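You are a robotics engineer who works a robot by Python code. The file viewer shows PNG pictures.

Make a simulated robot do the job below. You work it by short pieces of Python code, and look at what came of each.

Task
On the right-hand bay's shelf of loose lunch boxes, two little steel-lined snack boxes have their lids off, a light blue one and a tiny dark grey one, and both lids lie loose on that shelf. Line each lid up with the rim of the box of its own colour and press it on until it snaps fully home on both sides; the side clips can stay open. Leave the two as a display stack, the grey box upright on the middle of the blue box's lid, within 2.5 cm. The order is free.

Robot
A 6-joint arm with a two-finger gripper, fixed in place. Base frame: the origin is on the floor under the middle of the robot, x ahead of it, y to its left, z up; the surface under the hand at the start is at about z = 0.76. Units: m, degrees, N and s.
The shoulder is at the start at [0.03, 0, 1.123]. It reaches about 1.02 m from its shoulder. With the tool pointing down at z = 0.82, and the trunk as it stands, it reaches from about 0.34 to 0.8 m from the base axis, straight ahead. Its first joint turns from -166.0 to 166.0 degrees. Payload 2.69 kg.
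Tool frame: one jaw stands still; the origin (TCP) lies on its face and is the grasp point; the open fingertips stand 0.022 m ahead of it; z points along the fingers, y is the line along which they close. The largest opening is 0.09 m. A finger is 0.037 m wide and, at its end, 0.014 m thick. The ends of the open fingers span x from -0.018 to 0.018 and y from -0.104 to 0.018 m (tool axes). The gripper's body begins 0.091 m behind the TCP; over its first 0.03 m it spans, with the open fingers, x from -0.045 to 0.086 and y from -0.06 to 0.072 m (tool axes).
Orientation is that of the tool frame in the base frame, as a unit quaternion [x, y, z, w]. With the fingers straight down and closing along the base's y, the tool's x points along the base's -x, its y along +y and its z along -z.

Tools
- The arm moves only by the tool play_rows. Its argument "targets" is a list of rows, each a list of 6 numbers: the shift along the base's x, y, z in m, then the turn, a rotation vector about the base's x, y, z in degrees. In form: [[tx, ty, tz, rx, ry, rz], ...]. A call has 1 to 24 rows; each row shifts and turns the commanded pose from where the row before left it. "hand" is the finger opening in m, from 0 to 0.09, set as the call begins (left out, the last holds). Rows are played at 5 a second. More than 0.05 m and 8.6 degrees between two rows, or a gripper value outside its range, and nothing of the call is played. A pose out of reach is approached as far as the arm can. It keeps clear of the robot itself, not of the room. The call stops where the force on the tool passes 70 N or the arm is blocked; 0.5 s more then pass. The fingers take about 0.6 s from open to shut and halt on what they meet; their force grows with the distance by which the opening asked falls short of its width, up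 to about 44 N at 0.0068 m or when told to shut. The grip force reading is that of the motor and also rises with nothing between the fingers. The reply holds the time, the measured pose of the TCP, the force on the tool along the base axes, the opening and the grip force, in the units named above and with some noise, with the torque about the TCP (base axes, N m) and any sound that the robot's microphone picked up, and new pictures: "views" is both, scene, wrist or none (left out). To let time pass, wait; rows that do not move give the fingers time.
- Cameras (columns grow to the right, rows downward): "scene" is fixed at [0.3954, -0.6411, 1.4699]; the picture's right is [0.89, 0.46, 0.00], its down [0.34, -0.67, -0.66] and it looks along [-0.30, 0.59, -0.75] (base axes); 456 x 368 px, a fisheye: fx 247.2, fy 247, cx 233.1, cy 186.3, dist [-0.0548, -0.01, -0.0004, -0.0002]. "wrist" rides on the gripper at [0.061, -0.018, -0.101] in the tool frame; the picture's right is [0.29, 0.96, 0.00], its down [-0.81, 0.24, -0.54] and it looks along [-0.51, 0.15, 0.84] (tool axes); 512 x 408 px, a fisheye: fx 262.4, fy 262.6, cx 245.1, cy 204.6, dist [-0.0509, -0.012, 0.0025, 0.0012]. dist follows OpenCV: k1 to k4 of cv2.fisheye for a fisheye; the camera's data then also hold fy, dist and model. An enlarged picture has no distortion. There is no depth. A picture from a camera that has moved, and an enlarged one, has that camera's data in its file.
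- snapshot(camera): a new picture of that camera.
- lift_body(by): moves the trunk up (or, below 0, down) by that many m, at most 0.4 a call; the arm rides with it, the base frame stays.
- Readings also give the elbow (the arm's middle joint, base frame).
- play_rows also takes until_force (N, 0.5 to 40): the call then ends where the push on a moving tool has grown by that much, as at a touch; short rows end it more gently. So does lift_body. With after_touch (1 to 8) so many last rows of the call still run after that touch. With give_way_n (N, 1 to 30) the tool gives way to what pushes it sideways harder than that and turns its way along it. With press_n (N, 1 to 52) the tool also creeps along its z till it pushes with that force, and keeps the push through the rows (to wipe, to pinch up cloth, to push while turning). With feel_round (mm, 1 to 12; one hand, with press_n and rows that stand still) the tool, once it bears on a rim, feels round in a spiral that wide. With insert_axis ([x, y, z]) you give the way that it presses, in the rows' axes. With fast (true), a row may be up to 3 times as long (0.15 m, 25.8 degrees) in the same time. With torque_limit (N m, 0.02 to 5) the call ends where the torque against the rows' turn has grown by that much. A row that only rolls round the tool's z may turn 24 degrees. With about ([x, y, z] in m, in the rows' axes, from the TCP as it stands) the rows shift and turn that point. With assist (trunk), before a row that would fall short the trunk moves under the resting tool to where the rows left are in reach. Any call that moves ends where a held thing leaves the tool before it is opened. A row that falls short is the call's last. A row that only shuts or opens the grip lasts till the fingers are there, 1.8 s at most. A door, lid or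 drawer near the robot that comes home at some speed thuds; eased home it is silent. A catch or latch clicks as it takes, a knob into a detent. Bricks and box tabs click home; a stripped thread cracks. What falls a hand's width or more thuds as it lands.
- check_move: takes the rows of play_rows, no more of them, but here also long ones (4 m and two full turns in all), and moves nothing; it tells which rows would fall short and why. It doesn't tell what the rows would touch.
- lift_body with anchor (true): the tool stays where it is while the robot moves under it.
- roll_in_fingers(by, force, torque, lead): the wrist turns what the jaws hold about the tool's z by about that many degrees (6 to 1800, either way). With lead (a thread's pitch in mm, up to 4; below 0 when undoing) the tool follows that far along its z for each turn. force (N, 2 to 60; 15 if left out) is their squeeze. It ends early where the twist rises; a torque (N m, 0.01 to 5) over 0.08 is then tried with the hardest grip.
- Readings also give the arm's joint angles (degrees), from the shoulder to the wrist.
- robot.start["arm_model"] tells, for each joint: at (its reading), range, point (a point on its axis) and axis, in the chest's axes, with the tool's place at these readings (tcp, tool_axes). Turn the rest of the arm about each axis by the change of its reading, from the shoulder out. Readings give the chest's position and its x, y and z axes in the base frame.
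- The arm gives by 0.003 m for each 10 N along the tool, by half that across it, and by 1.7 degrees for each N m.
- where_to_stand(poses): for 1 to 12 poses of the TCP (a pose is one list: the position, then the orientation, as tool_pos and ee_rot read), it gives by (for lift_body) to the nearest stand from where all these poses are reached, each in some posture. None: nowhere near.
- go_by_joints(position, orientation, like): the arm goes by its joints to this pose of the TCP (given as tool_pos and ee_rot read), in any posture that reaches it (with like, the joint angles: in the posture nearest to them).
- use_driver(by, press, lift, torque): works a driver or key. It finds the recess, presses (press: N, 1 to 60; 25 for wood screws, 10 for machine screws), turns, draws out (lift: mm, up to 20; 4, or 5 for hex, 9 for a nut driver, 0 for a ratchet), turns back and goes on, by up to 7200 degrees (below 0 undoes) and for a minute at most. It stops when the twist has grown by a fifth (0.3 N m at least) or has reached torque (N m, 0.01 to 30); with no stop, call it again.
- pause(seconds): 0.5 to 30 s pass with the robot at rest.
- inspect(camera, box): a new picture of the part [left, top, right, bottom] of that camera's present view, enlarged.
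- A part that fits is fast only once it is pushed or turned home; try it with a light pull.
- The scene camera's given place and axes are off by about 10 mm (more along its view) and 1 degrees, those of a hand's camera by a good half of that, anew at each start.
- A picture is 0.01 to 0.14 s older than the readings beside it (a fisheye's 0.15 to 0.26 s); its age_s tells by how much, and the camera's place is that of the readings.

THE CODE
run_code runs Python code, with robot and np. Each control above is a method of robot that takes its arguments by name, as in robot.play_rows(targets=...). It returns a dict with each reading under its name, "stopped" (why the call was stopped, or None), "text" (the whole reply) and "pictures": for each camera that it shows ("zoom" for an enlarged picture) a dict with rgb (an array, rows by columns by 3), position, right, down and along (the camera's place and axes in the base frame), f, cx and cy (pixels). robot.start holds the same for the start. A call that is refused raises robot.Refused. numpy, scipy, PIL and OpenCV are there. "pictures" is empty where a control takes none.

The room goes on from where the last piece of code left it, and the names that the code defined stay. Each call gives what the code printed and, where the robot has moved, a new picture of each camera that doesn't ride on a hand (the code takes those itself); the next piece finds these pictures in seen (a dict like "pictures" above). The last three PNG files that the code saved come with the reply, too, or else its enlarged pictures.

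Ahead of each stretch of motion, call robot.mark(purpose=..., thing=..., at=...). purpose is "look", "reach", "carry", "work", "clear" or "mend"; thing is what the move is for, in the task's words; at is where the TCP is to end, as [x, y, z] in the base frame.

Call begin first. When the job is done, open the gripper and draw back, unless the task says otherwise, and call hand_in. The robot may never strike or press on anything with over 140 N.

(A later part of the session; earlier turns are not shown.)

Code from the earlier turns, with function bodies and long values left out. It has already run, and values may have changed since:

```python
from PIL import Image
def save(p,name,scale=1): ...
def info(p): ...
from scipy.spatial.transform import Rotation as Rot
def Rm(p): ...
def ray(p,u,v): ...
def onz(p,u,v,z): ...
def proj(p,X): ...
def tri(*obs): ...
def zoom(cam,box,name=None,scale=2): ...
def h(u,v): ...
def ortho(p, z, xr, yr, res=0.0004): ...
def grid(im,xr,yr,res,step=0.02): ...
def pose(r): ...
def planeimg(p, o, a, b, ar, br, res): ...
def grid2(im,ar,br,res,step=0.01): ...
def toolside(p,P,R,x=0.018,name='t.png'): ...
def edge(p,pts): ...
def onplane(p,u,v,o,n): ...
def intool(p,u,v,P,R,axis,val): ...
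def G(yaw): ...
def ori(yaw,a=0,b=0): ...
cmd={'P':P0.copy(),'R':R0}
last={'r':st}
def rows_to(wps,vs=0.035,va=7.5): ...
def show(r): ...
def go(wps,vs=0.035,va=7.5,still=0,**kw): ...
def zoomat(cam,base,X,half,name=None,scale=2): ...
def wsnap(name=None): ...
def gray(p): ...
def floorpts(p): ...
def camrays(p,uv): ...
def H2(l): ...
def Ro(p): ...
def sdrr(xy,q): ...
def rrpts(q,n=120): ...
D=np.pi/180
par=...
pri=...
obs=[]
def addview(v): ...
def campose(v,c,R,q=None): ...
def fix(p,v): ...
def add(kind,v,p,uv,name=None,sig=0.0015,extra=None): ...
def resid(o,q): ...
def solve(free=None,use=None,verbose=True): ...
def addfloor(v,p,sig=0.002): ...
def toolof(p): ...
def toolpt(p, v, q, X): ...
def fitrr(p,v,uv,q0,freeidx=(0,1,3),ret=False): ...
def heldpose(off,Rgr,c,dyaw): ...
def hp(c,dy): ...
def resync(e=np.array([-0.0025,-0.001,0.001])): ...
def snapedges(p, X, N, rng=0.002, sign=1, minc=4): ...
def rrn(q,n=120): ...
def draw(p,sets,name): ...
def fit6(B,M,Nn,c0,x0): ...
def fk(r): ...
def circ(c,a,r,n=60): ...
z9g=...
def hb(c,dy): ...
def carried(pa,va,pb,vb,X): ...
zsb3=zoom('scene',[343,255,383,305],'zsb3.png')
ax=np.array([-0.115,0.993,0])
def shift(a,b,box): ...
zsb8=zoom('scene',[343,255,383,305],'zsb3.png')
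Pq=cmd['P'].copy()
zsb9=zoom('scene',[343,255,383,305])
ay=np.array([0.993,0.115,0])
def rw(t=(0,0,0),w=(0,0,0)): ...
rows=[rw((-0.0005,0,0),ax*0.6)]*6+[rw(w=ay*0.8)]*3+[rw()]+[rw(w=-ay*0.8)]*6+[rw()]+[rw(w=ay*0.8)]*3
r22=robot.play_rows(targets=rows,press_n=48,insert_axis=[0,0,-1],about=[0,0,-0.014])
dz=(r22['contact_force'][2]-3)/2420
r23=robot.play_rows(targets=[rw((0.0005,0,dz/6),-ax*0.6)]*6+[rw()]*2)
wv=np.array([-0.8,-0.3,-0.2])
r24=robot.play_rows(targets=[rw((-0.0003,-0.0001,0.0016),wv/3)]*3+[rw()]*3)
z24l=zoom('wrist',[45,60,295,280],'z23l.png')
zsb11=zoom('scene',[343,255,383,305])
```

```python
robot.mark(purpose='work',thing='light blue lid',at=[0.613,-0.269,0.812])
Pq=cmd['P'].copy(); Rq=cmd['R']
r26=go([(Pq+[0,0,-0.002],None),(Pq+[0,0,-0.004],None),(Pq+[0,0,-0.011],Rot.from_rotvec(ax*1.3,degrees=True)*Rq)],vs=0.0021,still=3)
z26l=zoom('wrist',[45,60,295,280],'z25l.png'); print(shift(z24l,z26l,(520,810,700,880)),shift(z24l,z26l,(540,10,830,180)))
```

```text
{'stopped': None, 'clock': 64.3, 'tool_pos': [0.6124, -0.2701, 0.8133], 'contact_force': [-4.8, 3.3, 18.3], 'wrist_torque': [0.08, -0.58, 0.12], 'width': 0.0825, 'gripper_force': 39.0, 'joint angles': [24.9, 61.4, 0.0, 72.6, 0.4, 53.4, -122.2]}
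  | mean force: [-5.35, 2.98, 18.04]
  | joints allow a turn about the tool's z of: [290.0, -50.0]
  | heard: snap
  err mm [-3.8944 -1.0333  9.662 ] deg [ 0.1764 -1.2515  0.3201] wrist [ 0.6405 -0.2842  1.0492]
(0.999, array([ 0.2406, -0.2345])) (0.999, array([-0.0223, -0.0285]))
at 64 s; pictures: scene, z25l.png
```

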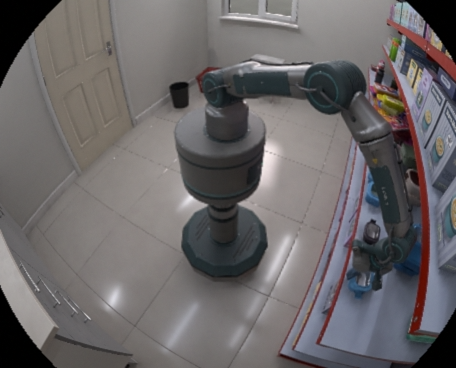

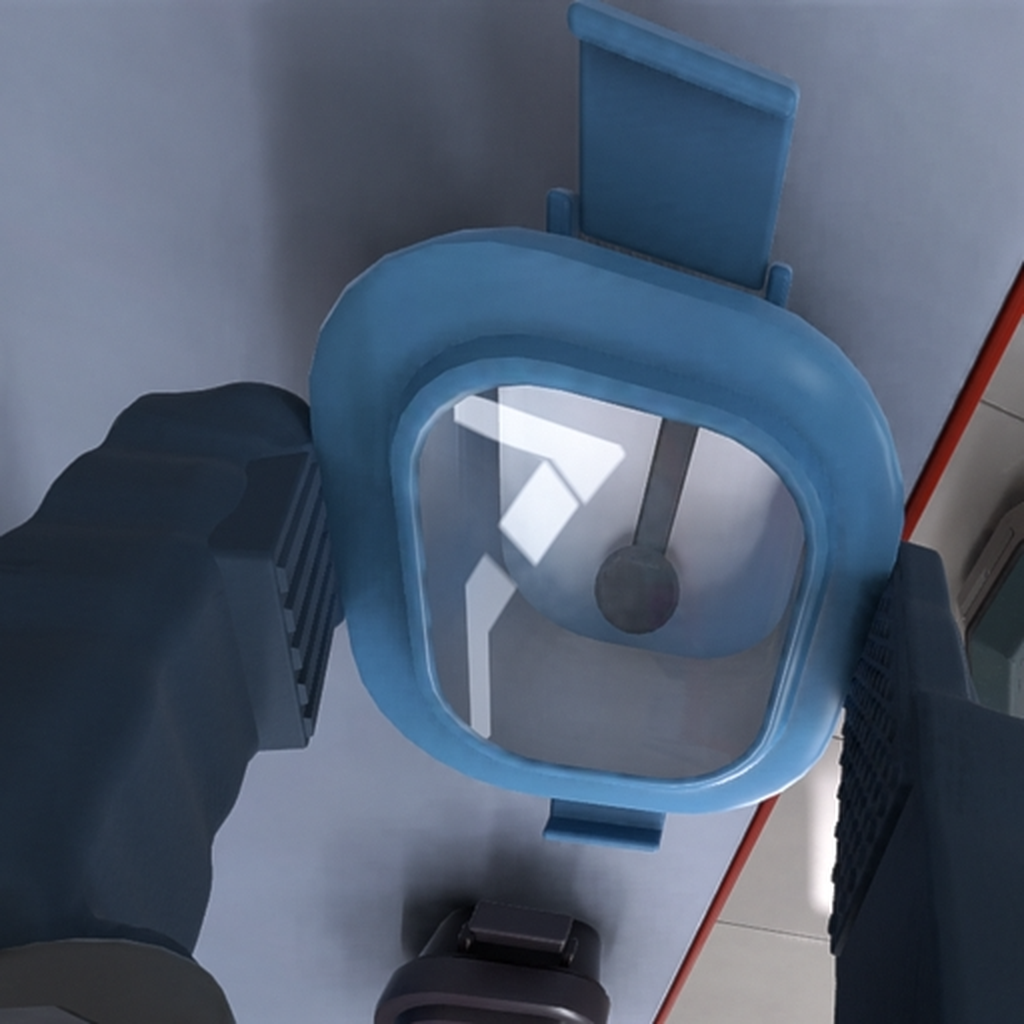

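```python
z26g=zoom('wrist',[95,255,170,335]); w26=wsnap()
n0=len(obs); addfloor('26',zoom('wrist',[270,0,460,290])); addfloor('26',w26); add('line','26',z26l,H2([(1024,262),(903,514),(760,803),(645,1024)]),'edge',0.0005); solve(['v26'],obs[n0:])
pf=fix(z26g,'26'); ar=(0.62,0.70);br=(-0.805,-0.75);res=0.0001
ims=[]
for y in (-0.091,-0.052):
    im=planeimg(pf,np.array([0,y,0]),np.array([1.,0,0]),np.array([0,0,-1.]),ar,br,res); ims.append(grid2((255*(im/255.)**0.55).astype(np.uint8),ar,br,res,0.005))
Image.fromarray(np.vstack(ims)).save('a.png')
pf=fix(z9g,'9')
draw(pf,[proj(pf,rrpts([0.660,-0.0714,z,0,a,a+0.0075,r],70)) for z,a,r in ((0.7815,0.0325,0.02),(0.762,0.027,0.0145),(0.7987,0.0221,0.0113))],'b.png')
```

```text
cam in tool [ 0.0622 -0.0188 -0.1007] [-0.5148  0.1524  0.8436]
26 34
26 26
v26 [ 0.0002 -0.0001  0.0001  0.0023  0.0002 -0.001 ] sd [0.4 0.6 0.5 0.7 0.6 0.7]
[('floor', '26', None, 0.09), ('floor', '26', None, 0.13), ('line', '26', 'edge', 0.41)]
at 64 s; pictures: a.png, b.png
```

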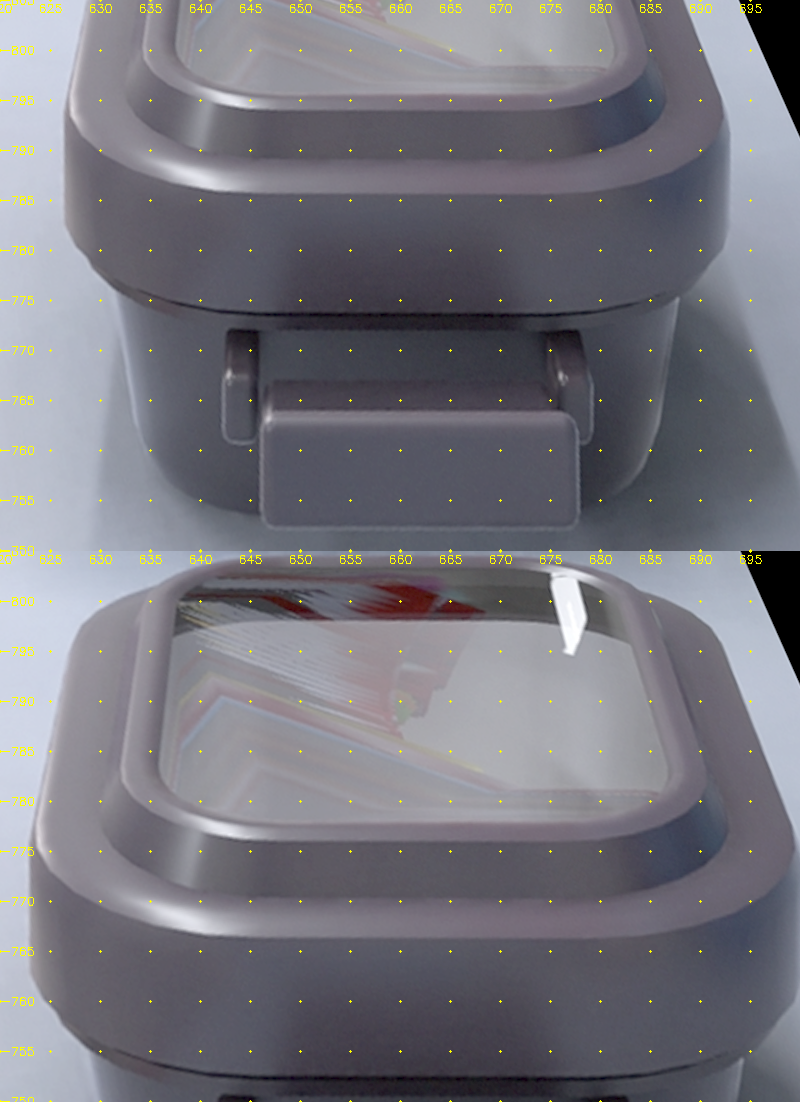

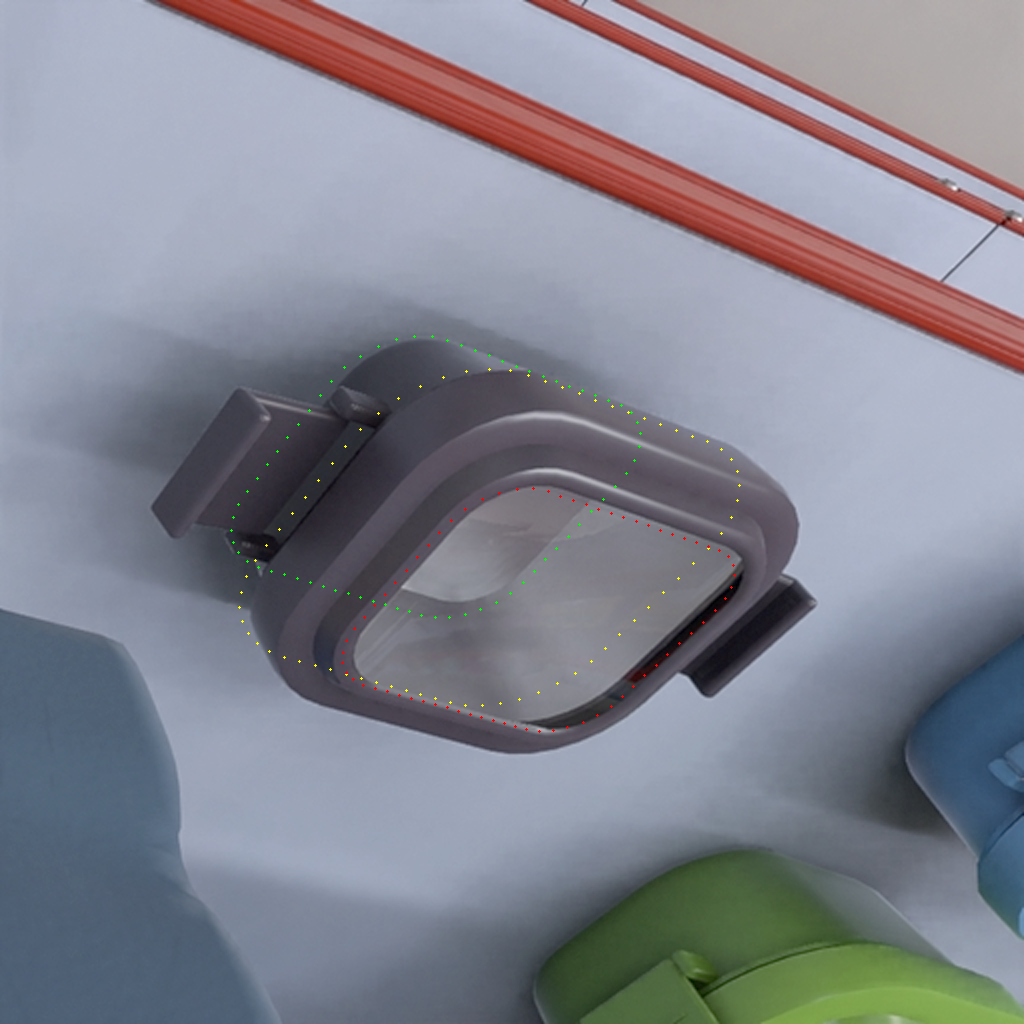

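```python
robot.mark(purpose='clear',thing='light blue lid',at=[0.607,-0.268,0.85])
r27=go([(cmd['P']+[-0.001,0.0005,0.006],Rq)],vs=0.003)
Pq=cmd['P'].copy(); E=np.array([-0.003,-0.0005,0.0008]); Rk=ori(90,4.5,0)
if 'pop' not in r27['text']:
    r28=go([(Pq,None),(Pq,None),(Pq+[-0.001,0,0],None),(Pq+[-0.003,0,0.001],None),(Pq+[-0.004,0,0.008],None),(Pq+[-0.004,0,0.022],None),(Pq+[-0.004,0.003,0.040],None)],hand=0.09)
    if 'pop' not in r28['text']:
        robot.mark(purpose='reach',thing='dark grey box',at=[0.627,-0.0714,0.8055])
        r29=go([(np.array([0.610,-0.24,0.856])-E,ori(95,6,3)),(np.array([0.619,-0.10,0.85])-E,Rk),(np.array([0.620,-0.078,0.842])-E,Rk),(np.array([0.621,-0.0714,0.828])-E,Rk)],still=1)
        w29=wsnap('w29.png'); print(toolof(w29)[0])
        z29l=zoom('wrist',[50,70,290,270],'z29l.png'); z29f=zoom('wrist',[270,0,460,290])
        zsb13=zoom('scene',[343,255,383,305],'zsb3.png')
```

```text
{'stopped': None, 'clock': 65.3, 'tool_pos': [0.6124, -0.2699, 0.8134], 'contact_force': [1.2, -0.7, 6.8], 'wrist_torque': [-0.23, -0.15, 0.03], 'width': 0.0825, 'gripper_force': 39.3, 'joint angles': [24.9, 60.9, 0.0, 73.5, 0.3, 52.8, -121.8]}
  | joints allow a turn about the tool's z of: [290.0, -50.0]
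  err mm [-2.8944 -1.3333  3.762 ] deg [-0.0616 -0.1971 -0.0057] wrist [ 0.6395 -0.2838  1.0494]
{'stopped': None, 'clock': 67.8, 'tool_pos': [0.6062, -0.2667, 0.8516], 'contact_force': [-0.9, -0.1, 0.1], 'wrist_torque': [0.04, 0.0, 0.03], 'width': 0.0902, 'gripper_force': 0.0, 'joint angles': [24.8, 56.3, 0.0, 76.2, 0.3, 54.7, -121.8]}
  | joints allow a turn about the tool's z of: [290.0, -50.0]
  err mm [-5.0944 -1.1333  1.962 ] deg [-0.0711 -0.0357 -0.0003] wrist [ 0.6339 -0.2805  1.0876]
{'stopped': None, 'clock': 70.4, 'tool_pos': [0.6227, -0.0699, 0.8294], 'contact_force': [0.2, -0.4, 1.1], 'wrist_torque': [0.0, 0.05, 0.04], 'width': 0.0902, 'gripper_force': 0.1, 'joint angles': [6.6, 52.6, 0.0, 88.7, -0.8, 43.2, -96.1]}
  | joints allow a turn about the tool's z of: [260.0, -70.0]
  err mm [-1.3  1.   2.2] deg [0.0032 0.363  0.081 ] wrist [ 0.6429 -0.0699  1.0665]
cam in tool [ 0.0616 -0.0161 -0.1022] [-0.5138  0.1535  0.8441]
[ 0.6209 -0.0702  0.8304]
at 70 s; pictures: scene, w29.png, z29l.png, zsb3.png
```

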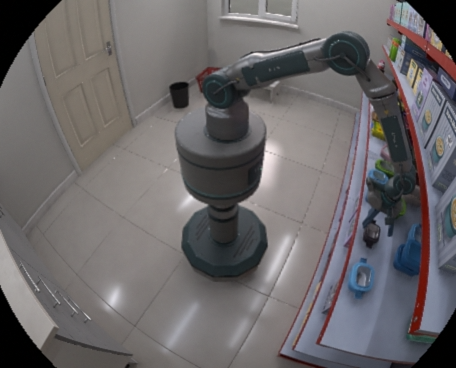

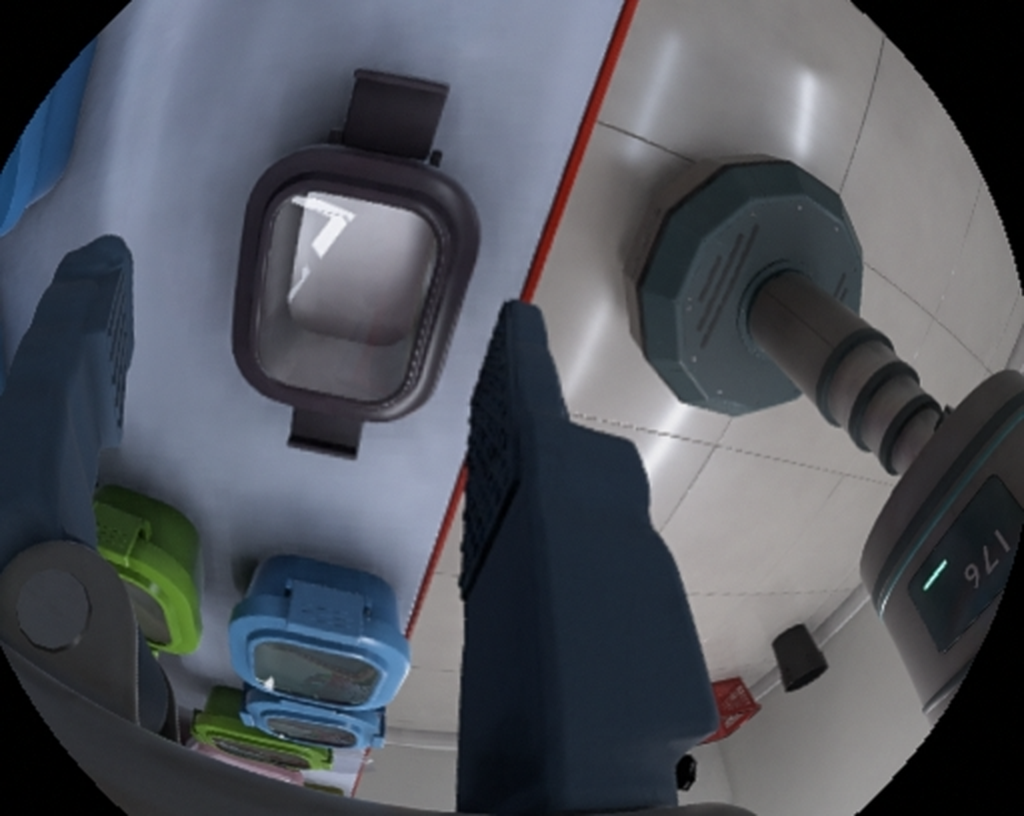

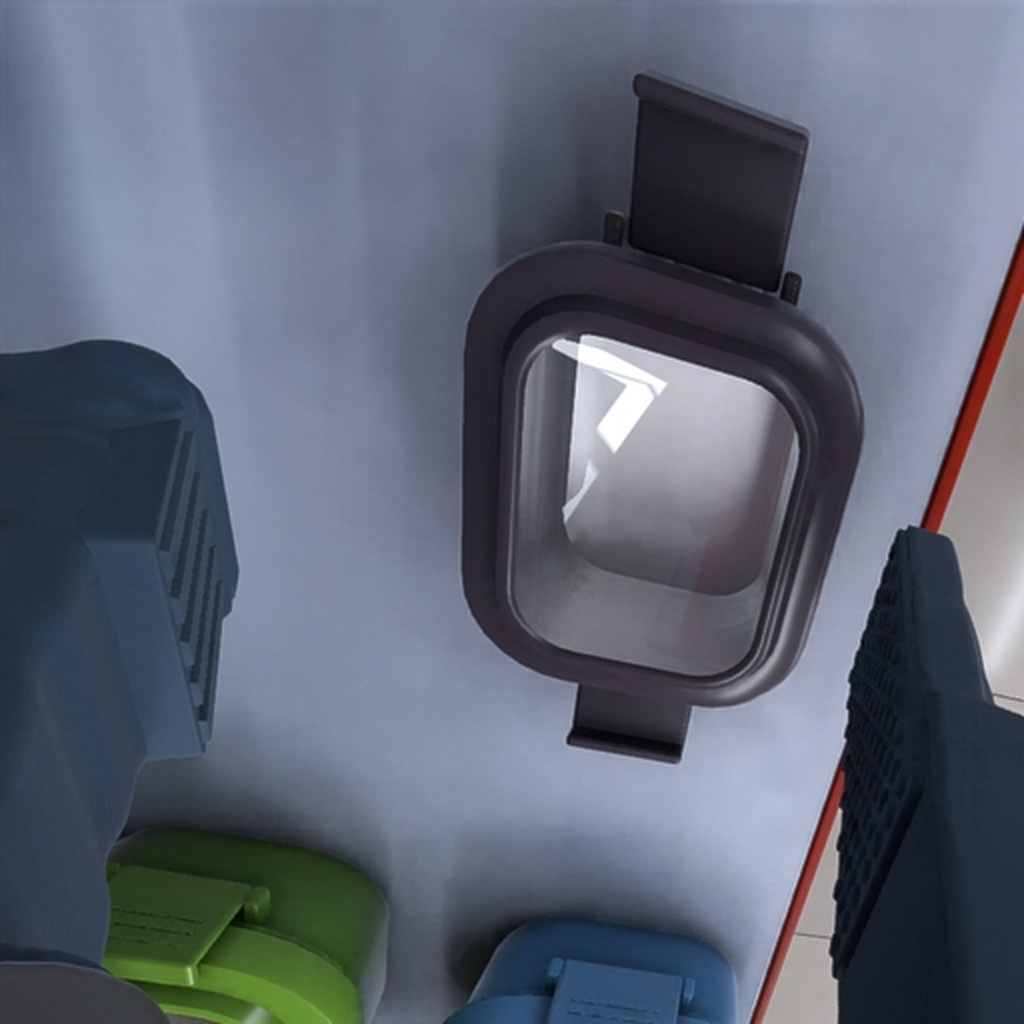

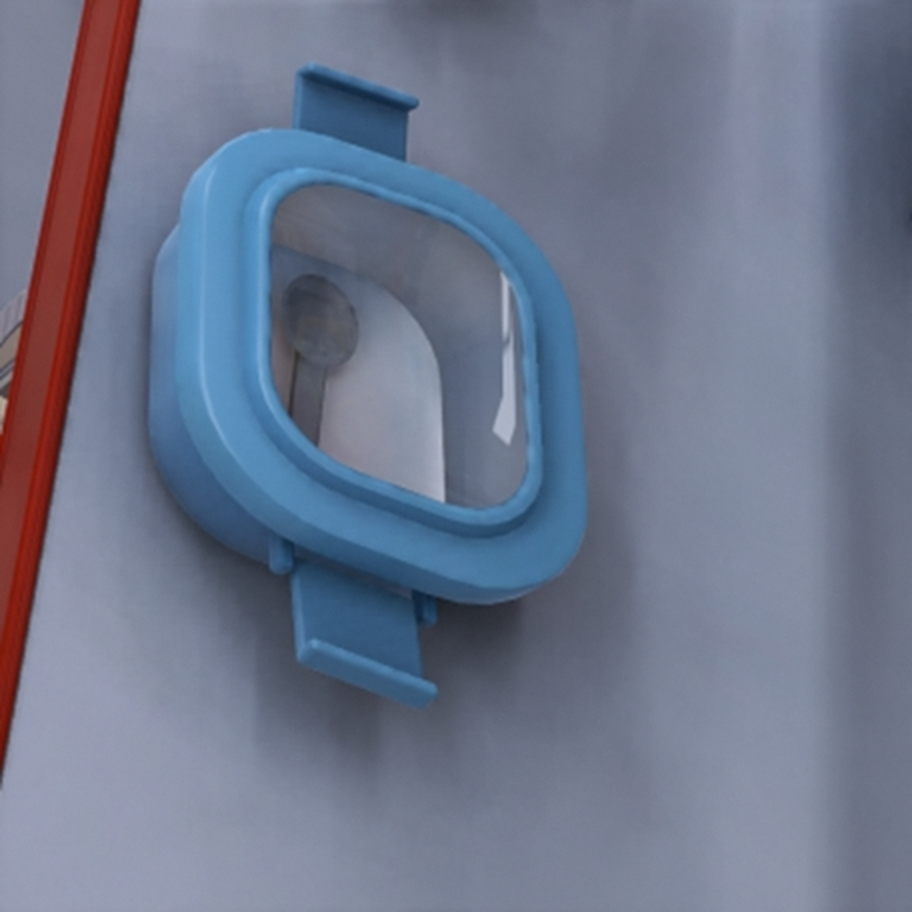

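```python
n0=len(obs); addfloor('29',z29f); addfloor('29',w29); add('line','29',z29l,H2([(1024,222),(920,526),(838,765),(749,1024)]),'edge',0.0005); pri['v29']=pri['v11']; solve(['v29'],obs[n0:])
wing=H2([(522,400),(528,365),(548,344),(580,335),(620,340),(680,360),(740,378),(775,396),(796,425),(798,460),(782,540),(762,620),(748,658),(725,674),(690,676),(630,664),(570,650),(535,630),(515,595),(514,540),(518,470)])
g2=fitrr(z29l,'29',wing,[0.66,-0.0714,0.7987,0,0.0221,0.0291,0.0113],(0,1,2,3))
outg=H2([(464,350),(463,450),(461,560),(468,605),(495,645),(540,672),(575,683),(700,707),(745,703),(780,682),(806,635),(835,540),(862,440),(861,400)])
g2o=fitrr(z29l,'29',outg,[0.66,-0.0714,0.7925,0,0.033,0.040,0.019],(0,1,2,3))
b2=fitrr(zsb13,'s',H2([(271,230),(278,203),(297,187),(330,183),(375,197),(440,220),(485,248),(515,290),(524,340),(527,420),(527,470),(515,497),(485,509),(450,505),(400,488),(340,463),(300,432),(275,385),(270,300)]),[0.653,-0.264,0.808,6.6*D,0.0269,0.0345,0.0187])
T29=toolpt(w29,'29',par,[0,0,0])[0]; print(T29,cmd['P'])
```

```text
29 48
29 26
v29 [ 0.0002 -0.0001  0.0005  0.0018 -0.0008 -0.0009] sd [0.4 0.9 0.9 0.6 0.6 0.7]
[('floor', '29', None, 0.16), ('floor', '29', None, 0.23), ('line', '29', 'edge', 0.25)]
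fit [ 0.6591 -0.0717  0.8005  0.008   0.0221  0.0291  0.0113] yaw 0.45606903473139737 rms 0.2453053932988359
fit [ 0.6596 -0.0705  0.793  -0.0096  0.033   0.04    0.019 ] yaw -0.5485510207899218 rms 0.21940329093728972
fit [ 0.6538 -0.2628  0.808   0.13    0.0269  0.0345  0.0187] yaw 7.447173568189478 rms 0.4288684843680485
[ 0.6207 -0.0703  0.8298] [ 0.624  -0.0709  0.8272]
at 70 s; pictures: none, as the robot has not moved
```

```python
E=T29-cmd['P']
robot.mark(purpose='reach',thing='dark grey box',at=[0.627,-0.071,0.8055])
r30=go([(np.array([0.6235,-0.071,0.814])-E,None),(np.array([0.6268,-0.071,0.8057])-E,None)],vs=0.008,hand=0.078)
r30=go([],still=3,hand=0.059)
w30=wsnap(); z30l=zoom('wrist',[70,50,310,270],'z30l.png'); z30f=zoom('wrist',[270,0,460,290]); Pg30=cmd['P'].copy()
robot.mark(purpose='work',thing='dark grey lid',at=[0.627,-0.071,0.811])
r31=go([(Pg30+[0,0,0.006],None)],vs=0.0015,still=2)
w31=wsnap(); z31l=zoom('wrist',[70,50,310,270],'z31l.png'); zz=zoom('scene',[356,218,388,252],'zz.png')
```

```text
{'stopped': None, 'clock': 71.8, 'tool_pos': [0.6264, -0.0711, 0.8024], 'contact_force': [-0.4, -0.2, 0.1], 'wrist_torque': [-0.02, 0.02, 0.01], 'width': 0.0781, 'gripper_force': 0.1, 'joint angles': [6.7, 55.9, 0.0, 86.7, -0.8, 42.0, -96.2]}
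  | joints allow a turn about the tool's z of: [260.0, -70.0]
  err mm [-3.6673  0.5178 -0.6594] deg [ 0.0778  0.4439 -0.0841] wrist [ 0.6469 -0.0715  1.0395]
{'stopped': None, 'clock': 72.9, 'tool_pos': [0.6269, -0.0718, 0.8045], 'contact_force': [0.2, 1.0, 0.5], 'wrist_torque': [-0.02, -0.04, 0.0], 'width': 0.0649, 'gripper_force': 39.2, 'joint angles': [6.8, 55.7, 0.0, 87.2, -0.3, 41.3, -96.6]}
  | mean force: [0.25, -0.02, 0.32]
  | joints allow a turn about the tool's z of: [260.0, -70.0]
  err mm [-3.1673 -0.1822  1.4406] deg [ 0.3271 -0.2848  0.0683] wrist [ 0.6444 -0.0731  1.0419]
cam in tool [ 0.0624 -0.0177 -0.0997] [-0.5127  0.1568  0.8441]
{'stopped': None, 'clock': 74.5, 'tool_pos': [0.6264, -0.0714, 0.8101], 'contact_force': [0.4, 0.2, -0.9], 'wrist_torque': [-0.01, 0.04, -0.02], 'width': 0.0649, 'gripper_force': 38.7, 'joint angles': [6.8, 55.1, 0.0, 87.0, -0.3, 42.2, -96.6]}
  | mean force: [0.28, -0.12, -1.11]
  | joints allow a turn about the tool's z of: [260.0, -70.0]
  err mm [-3.6673  0.2178  1.0406] deg [ 0.3207 -0.1228 -0.0937] wrist [ 0.6446 -0.0728  1.0474]
cam in tool [ 0.0622 -0.0188 -0.1021] [-0.5136  0.1581  0.8434]
at 75 s; pictures: scene, z30l.png, z31l.png, zz.png
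```

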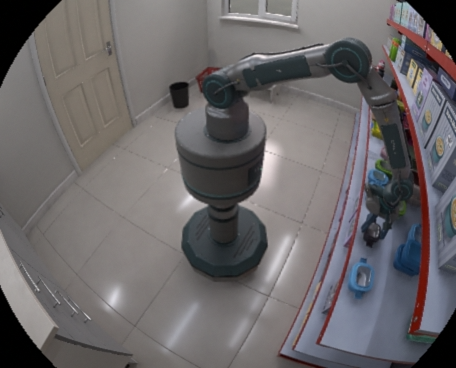

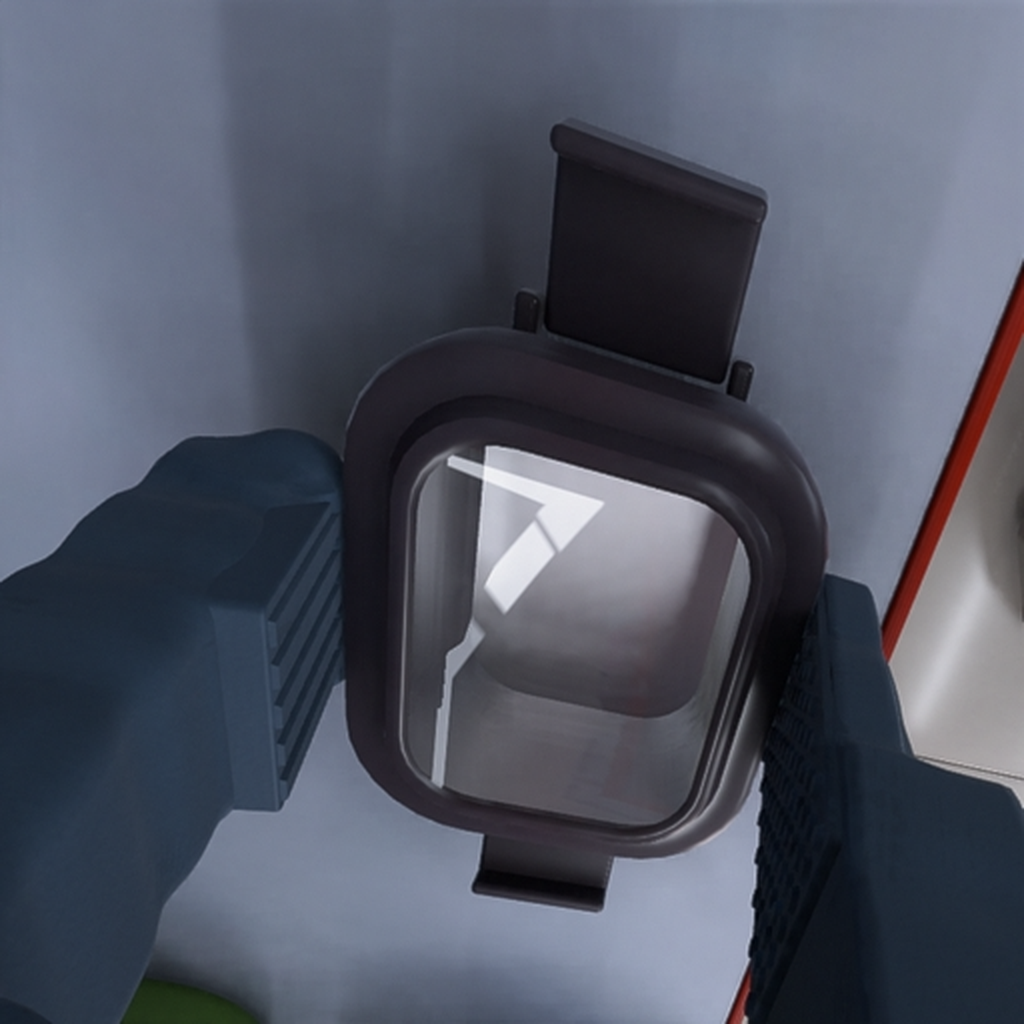

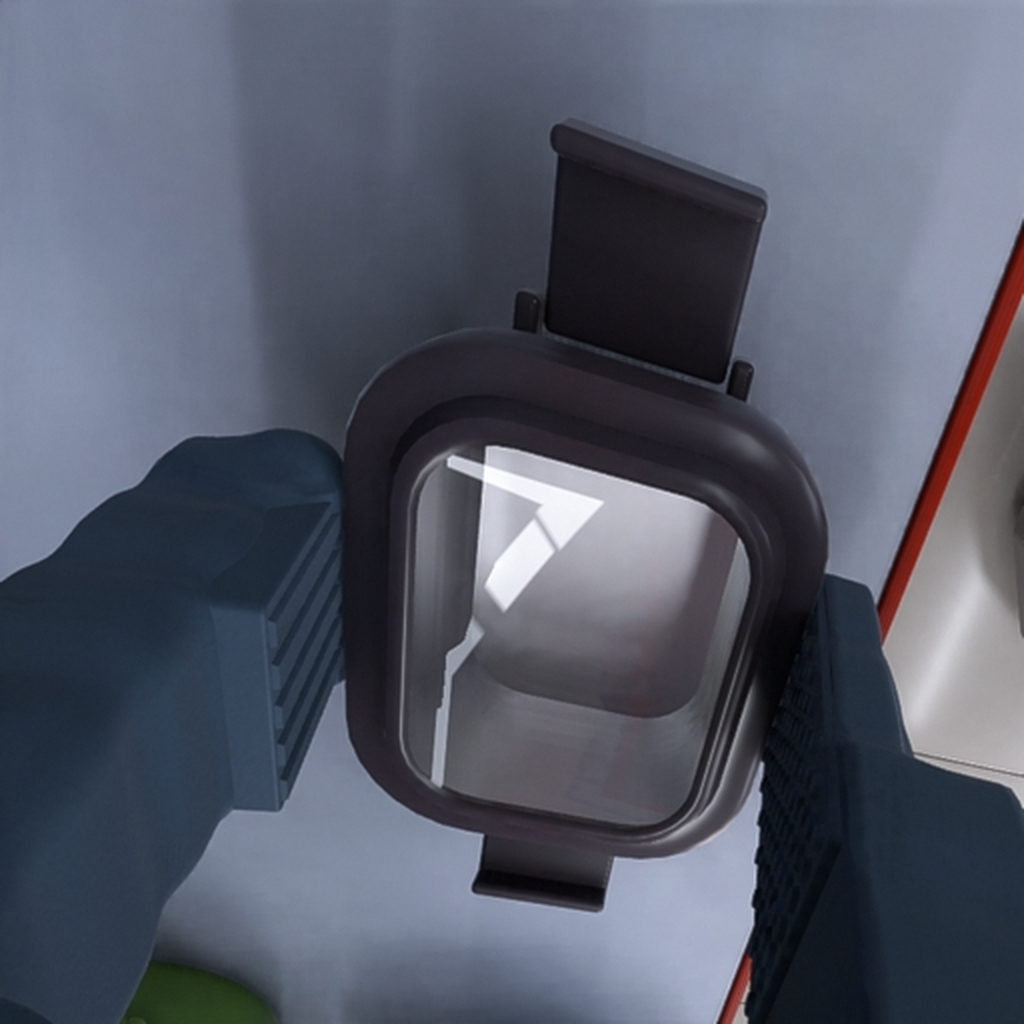

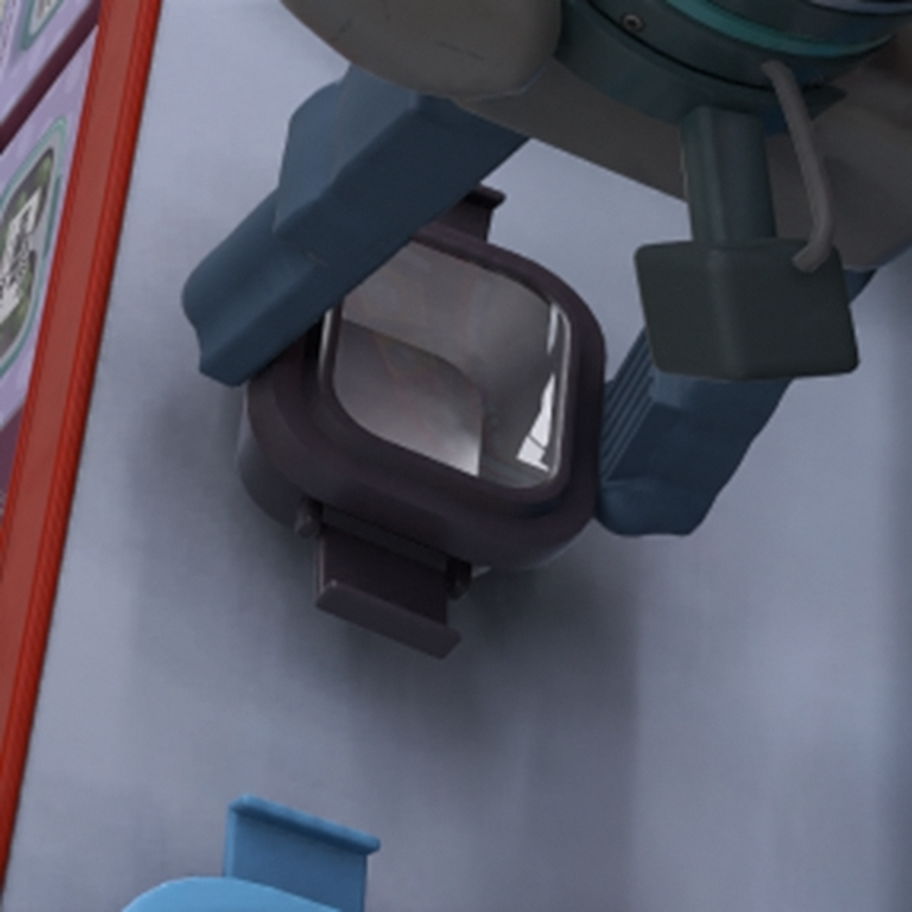

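```python
gc=np.array([0.6597,-0.0712,0.7584]); offk=Pg30-gc; Rck=cmd['R']; off_real=offk+E
def hk(c,dy):
    P,R=heldpose(off_real,Rck,c,dy); return P-E,R
mj=lambda s:(lambda s:s*s*(3-2*s))(np.clip(s,0,1))
dst=np.array([0.6533,-0.263]); wps=[]
for i in range(1,23):
    t=i/22; sxy=mj((t-0.18)/0.82); hgt=0.006+0.054*mj(t/0.45)-0.003*mj((t-0.75)/0.25)
    c=np.r_[gc[:2]+(dst-gc[:2])*sxy,gc[2]+hgt]; wps.append(hk(c,7*sxy))
robot.mark(purpose='carry',thing='dark grey box',at=[float(x) for x in hk([*dst,0.808],7)[0]+E])
r32=go(wps,still=2)
w32=wsnap('w32.png'); print(toolof(w32)[0]); z32l=zoom('wrist',[70,20,310,270],'z31l.png'); z32f=zoom('wrist',[270,0,460,290]); zz32=zoom('scene',[343,252,391,305],'zz.png')
```

```text
{'stopped': None, 'clock': 80.1, 'tool_pos': [0.6204, -0.2673, 0.8615], 'contact_force': [-0.2, -0.2, -0.5], 'wrist_torque': [-0.01, 0.02, 0.01], 'width': 0.0649, 'gripper_force': 38.5, 'joint angles': [23.5, 55.1, 0.0, 76.9, -3.2, 51.8, -118.5]}
  | mean force: [0.03, -0.02, -0.71]
  | joints allow a turn about the tool's z of: [290.0, -50.0]
  err mm [-3.4882  0.1288  1.4406] deg [-0.2085  0.036   0.1505] wrist [ 0.6391 -0.2641  1.0987]
cam in tool [ 0.0622 -0.0164 -0.1002] [-0.5146  0.1553  0.8433]
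[ 0.6186 -0.2683  0.8606]
at 80 s; pictures: scene, w32.png, z31l.png, zz.png
```

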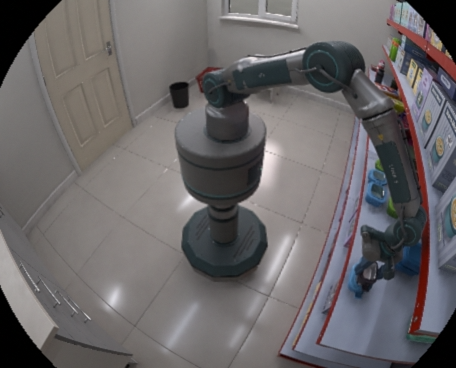

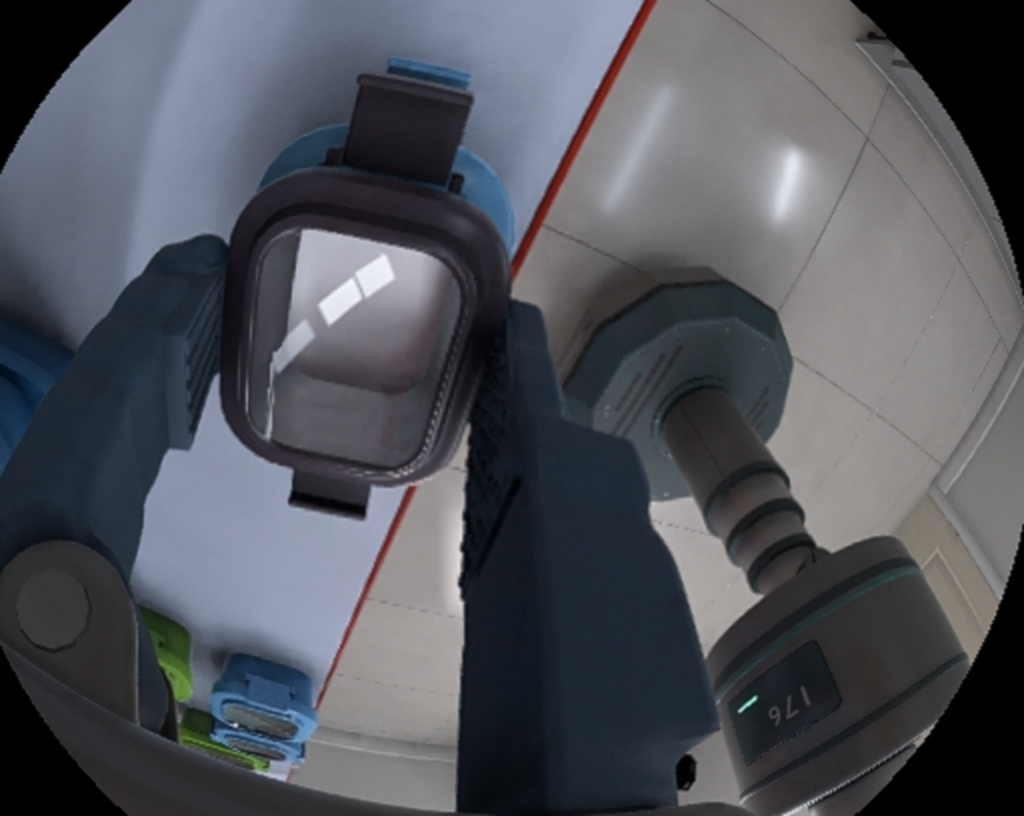

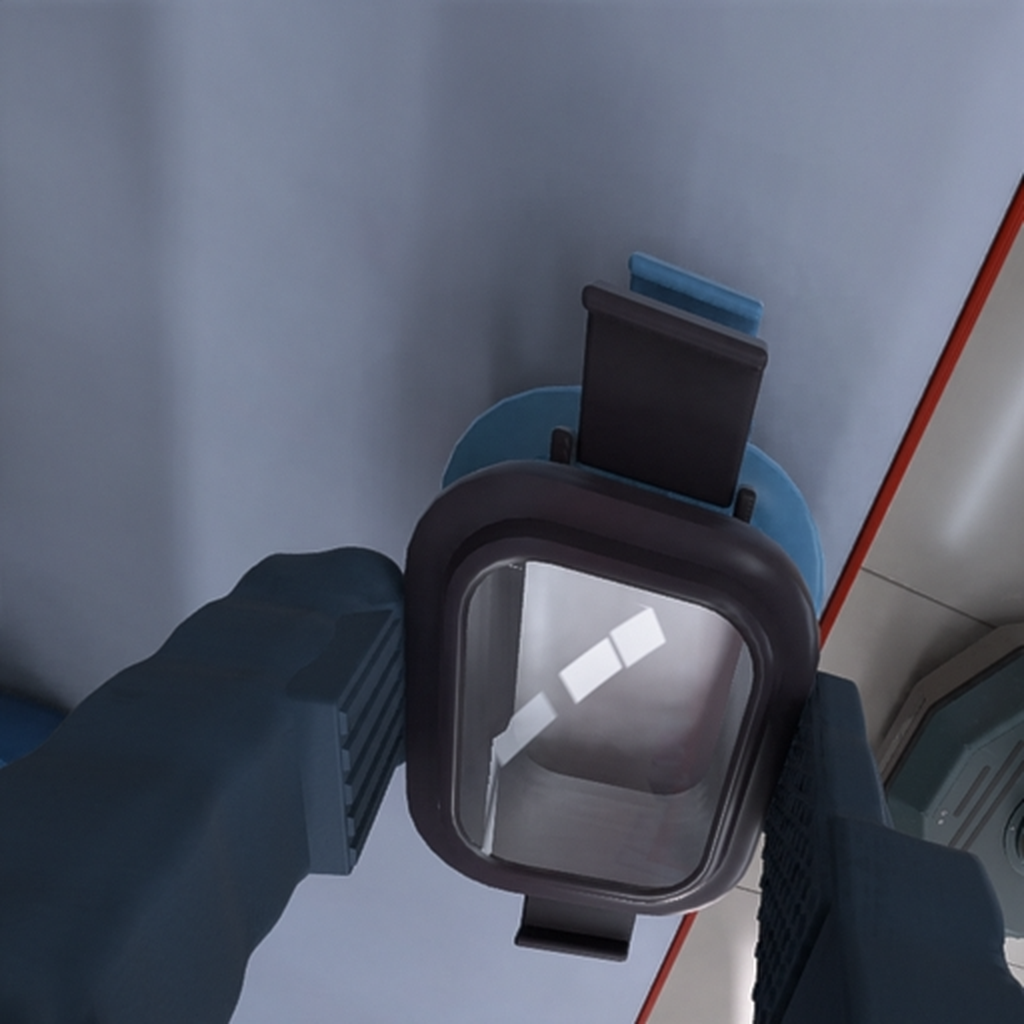

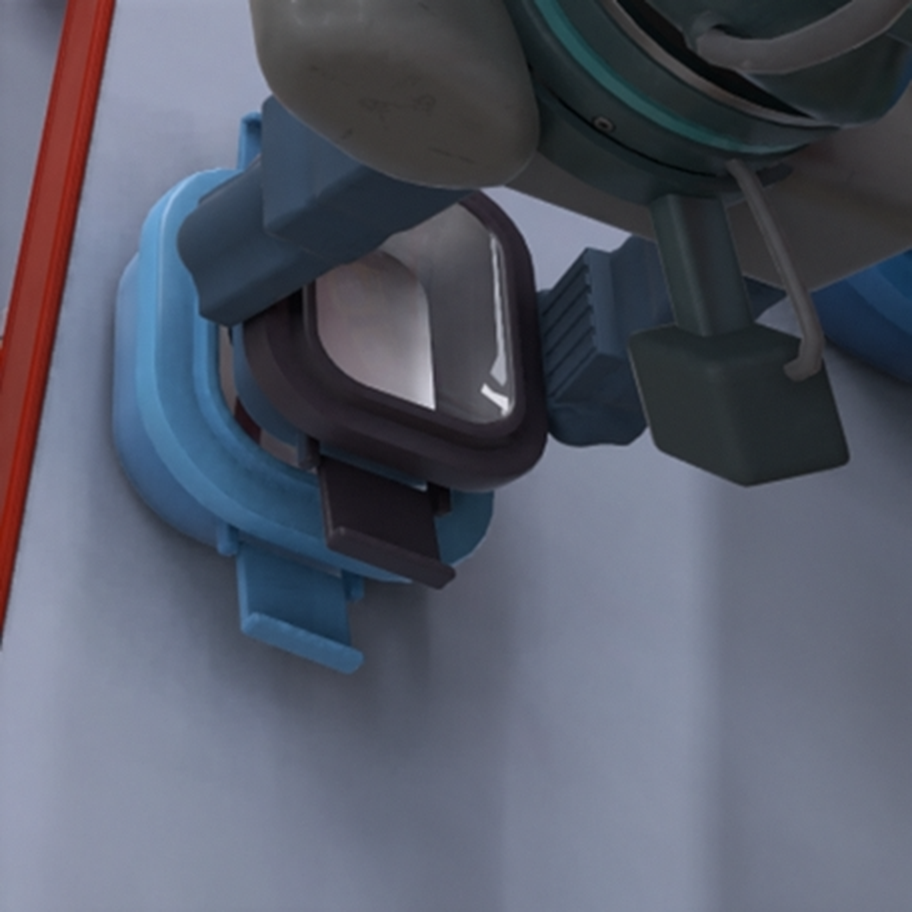

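```python
g3=fitrr(zz32,'s',H2([(316,300),(322,340),(345,372),(390,394),(440,411),(480,423),(505,418),(513,395),(510,330),(503,260),(487,228)]),[0.653,-0.263,0.8565,7*D,0.0221,0.0291,0.0113],(0,1))
Pq=cmd['P'].copy(); dxy=np.clip(np.array([0.6535,-0.263])-g3[:2],-0.002,0.002)*0.7; print(dxy)
r33=go([(Pq+[*dxy,-0.004],None),(Pq+[*dxy,-0.0105],None)],vs=0.002,still=3)
w33=wsnap(); print(toolof(w33)[0]); z33l=zoom('wrist',[70,50,310,270],'z31l.png'); zz33=zoom('scene',[343,252,391,305],'zz.png')
```

```text
fit [ 0.6514 -0.2643  0.8565  0.1222  0.0221  0.0291  0.0113] yaw 7.0 rms 0.35150294192535203
[0.0014 0.0009]
{'stopped': None, 'clock': 82.1, 'tool_pos': [0.6221, -0.2664, 0.8533], 'contact_force': [0.8, -1.0, 3.3], 'wrist_torque': [0.14, -0.11, -0.05], 'width': 0.0649, 'gripper_force': 38.8, 'joint angles': [23.5, 55.9, 0.0, 76.7, -2.6, 51.0, -118.7]}
  | mean force: [-0.07, -0.61, 4.5]
  | joints allow a turn about the tool's z of: [290.0, -50.0]
  err mm [-3.1882  0.0975  3.7406] deg [ 0.1316 -0.2708  0.0528] wrist [ 0.6395 -0.2647  1.0907]
cam in tool [ 0.062  -0.0179 -0.1006] [-0.5137  0.1532  0.8442]
[ 0.6221 -0.2671  0.8525]
at 82 s; pictures: scene, z31l.png, zz.png
```

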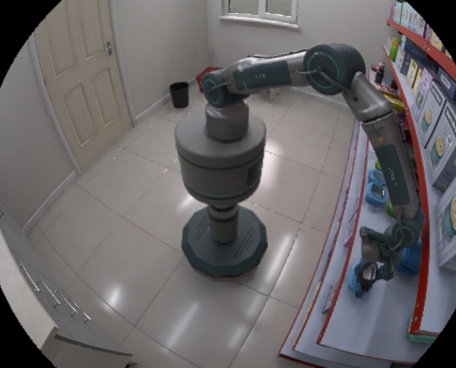

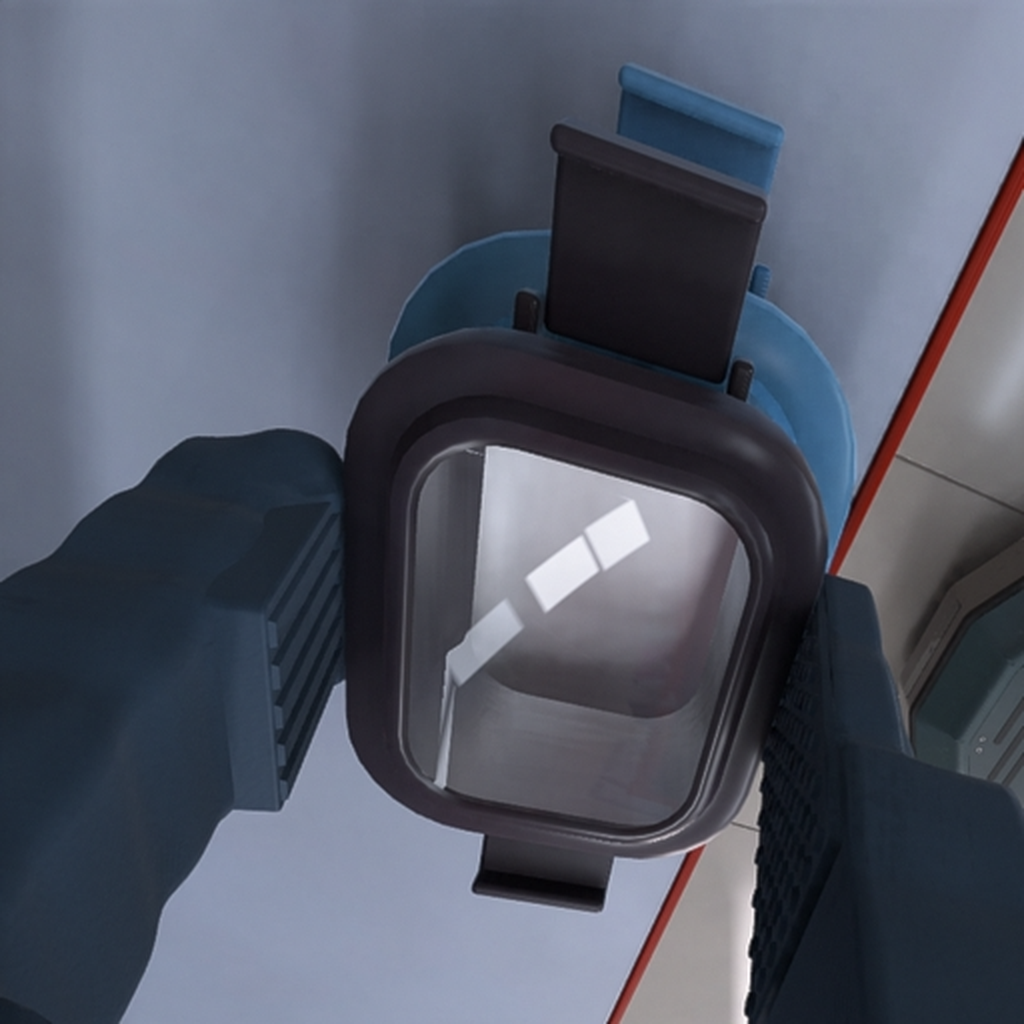

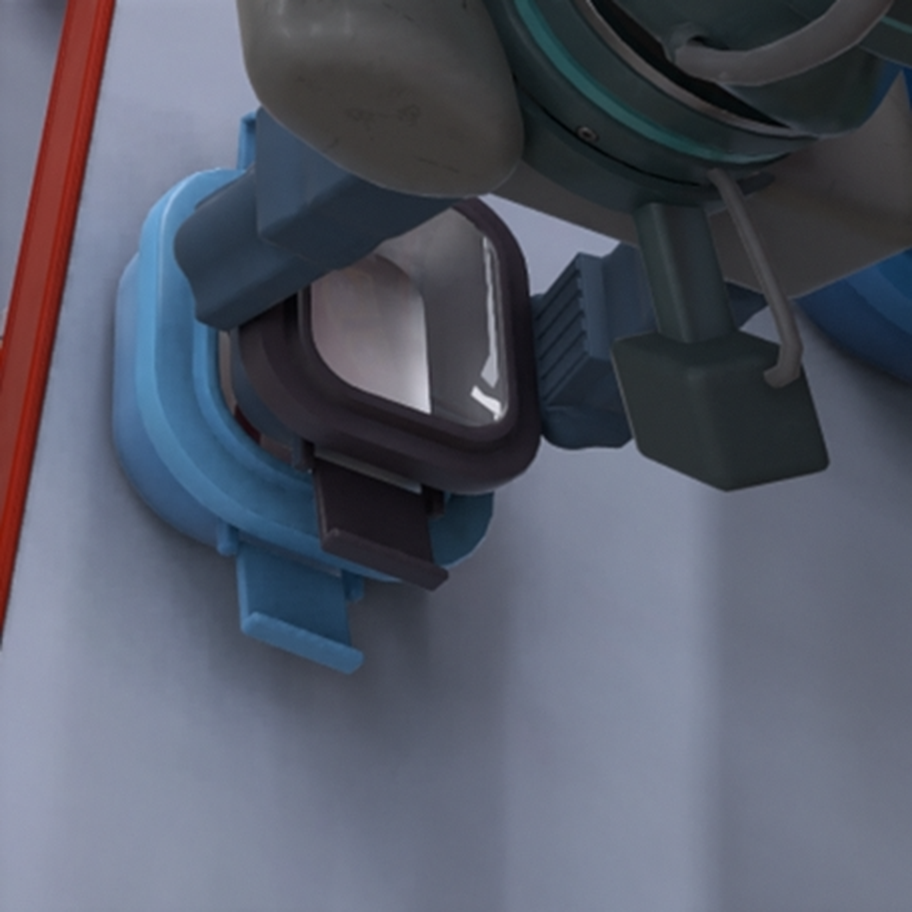

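```python
robot.mark(purpose='clear',thing='dark grey box',at=[0.50,-0.27,0.92])
Pq=cmd['P'].copy()
r34=go([(Pq,None),(Pq,None),(Pq+[-0.001,0,0],None),(Pq+[-0.004,-0.0005,0.001],None),(Pq+[-0.006,-0.001,0.010],None),(Pq+[-0.007,-0.001,0.028],None),(Pq+[-0.02,-0.002,0.044],None),(Pq+[-0.11,-0.004,0.064],None),(Pq+[-0.12,-0.004,0.066],None)],hand=0.09,still=2)
w34=wsnap('w34.png'); z34=zoomat('wrist',w34,[0.6535,-0.263,0.81],(0.07,0.075),'z34.png'); zz34=zoom('scene',[343,252,391,305],'zz.png'); z34f=zoom('wrist',[200,0,460,290])
```

```text
{'stopped': None, 'clock': 85.7, 'tool_pos': [0.5031, -0.2716, 0.9153], 'contact_force': [-0.1, 0.2, 0.4], 'wrist_torque': [-0.02, -0.03, 0.05], 'width': 0.0898, 'gripper_force': 0.0, 'joint angles': [28.7, 38.5, 0.0, 101.1, -3.8, 44.1, -123.0]}
  | mean force: [-0.5, -0.16, 0.25]
  | joints allow a turn about the tool's z of: [290.0, -50.0]
  err mm [-2.1882 -1.1025 -0.2594] deg [0.1118 0.0524 0.052 ] wrist [ 0.5218 -0.2698  1.1526]
cam in tool [ 0.0614 -0.0162 -0.1009] [-0.5136  0.1551  0.8439]
at 86 s; pictures: scene, w34.png, z34.png, zz.png
```

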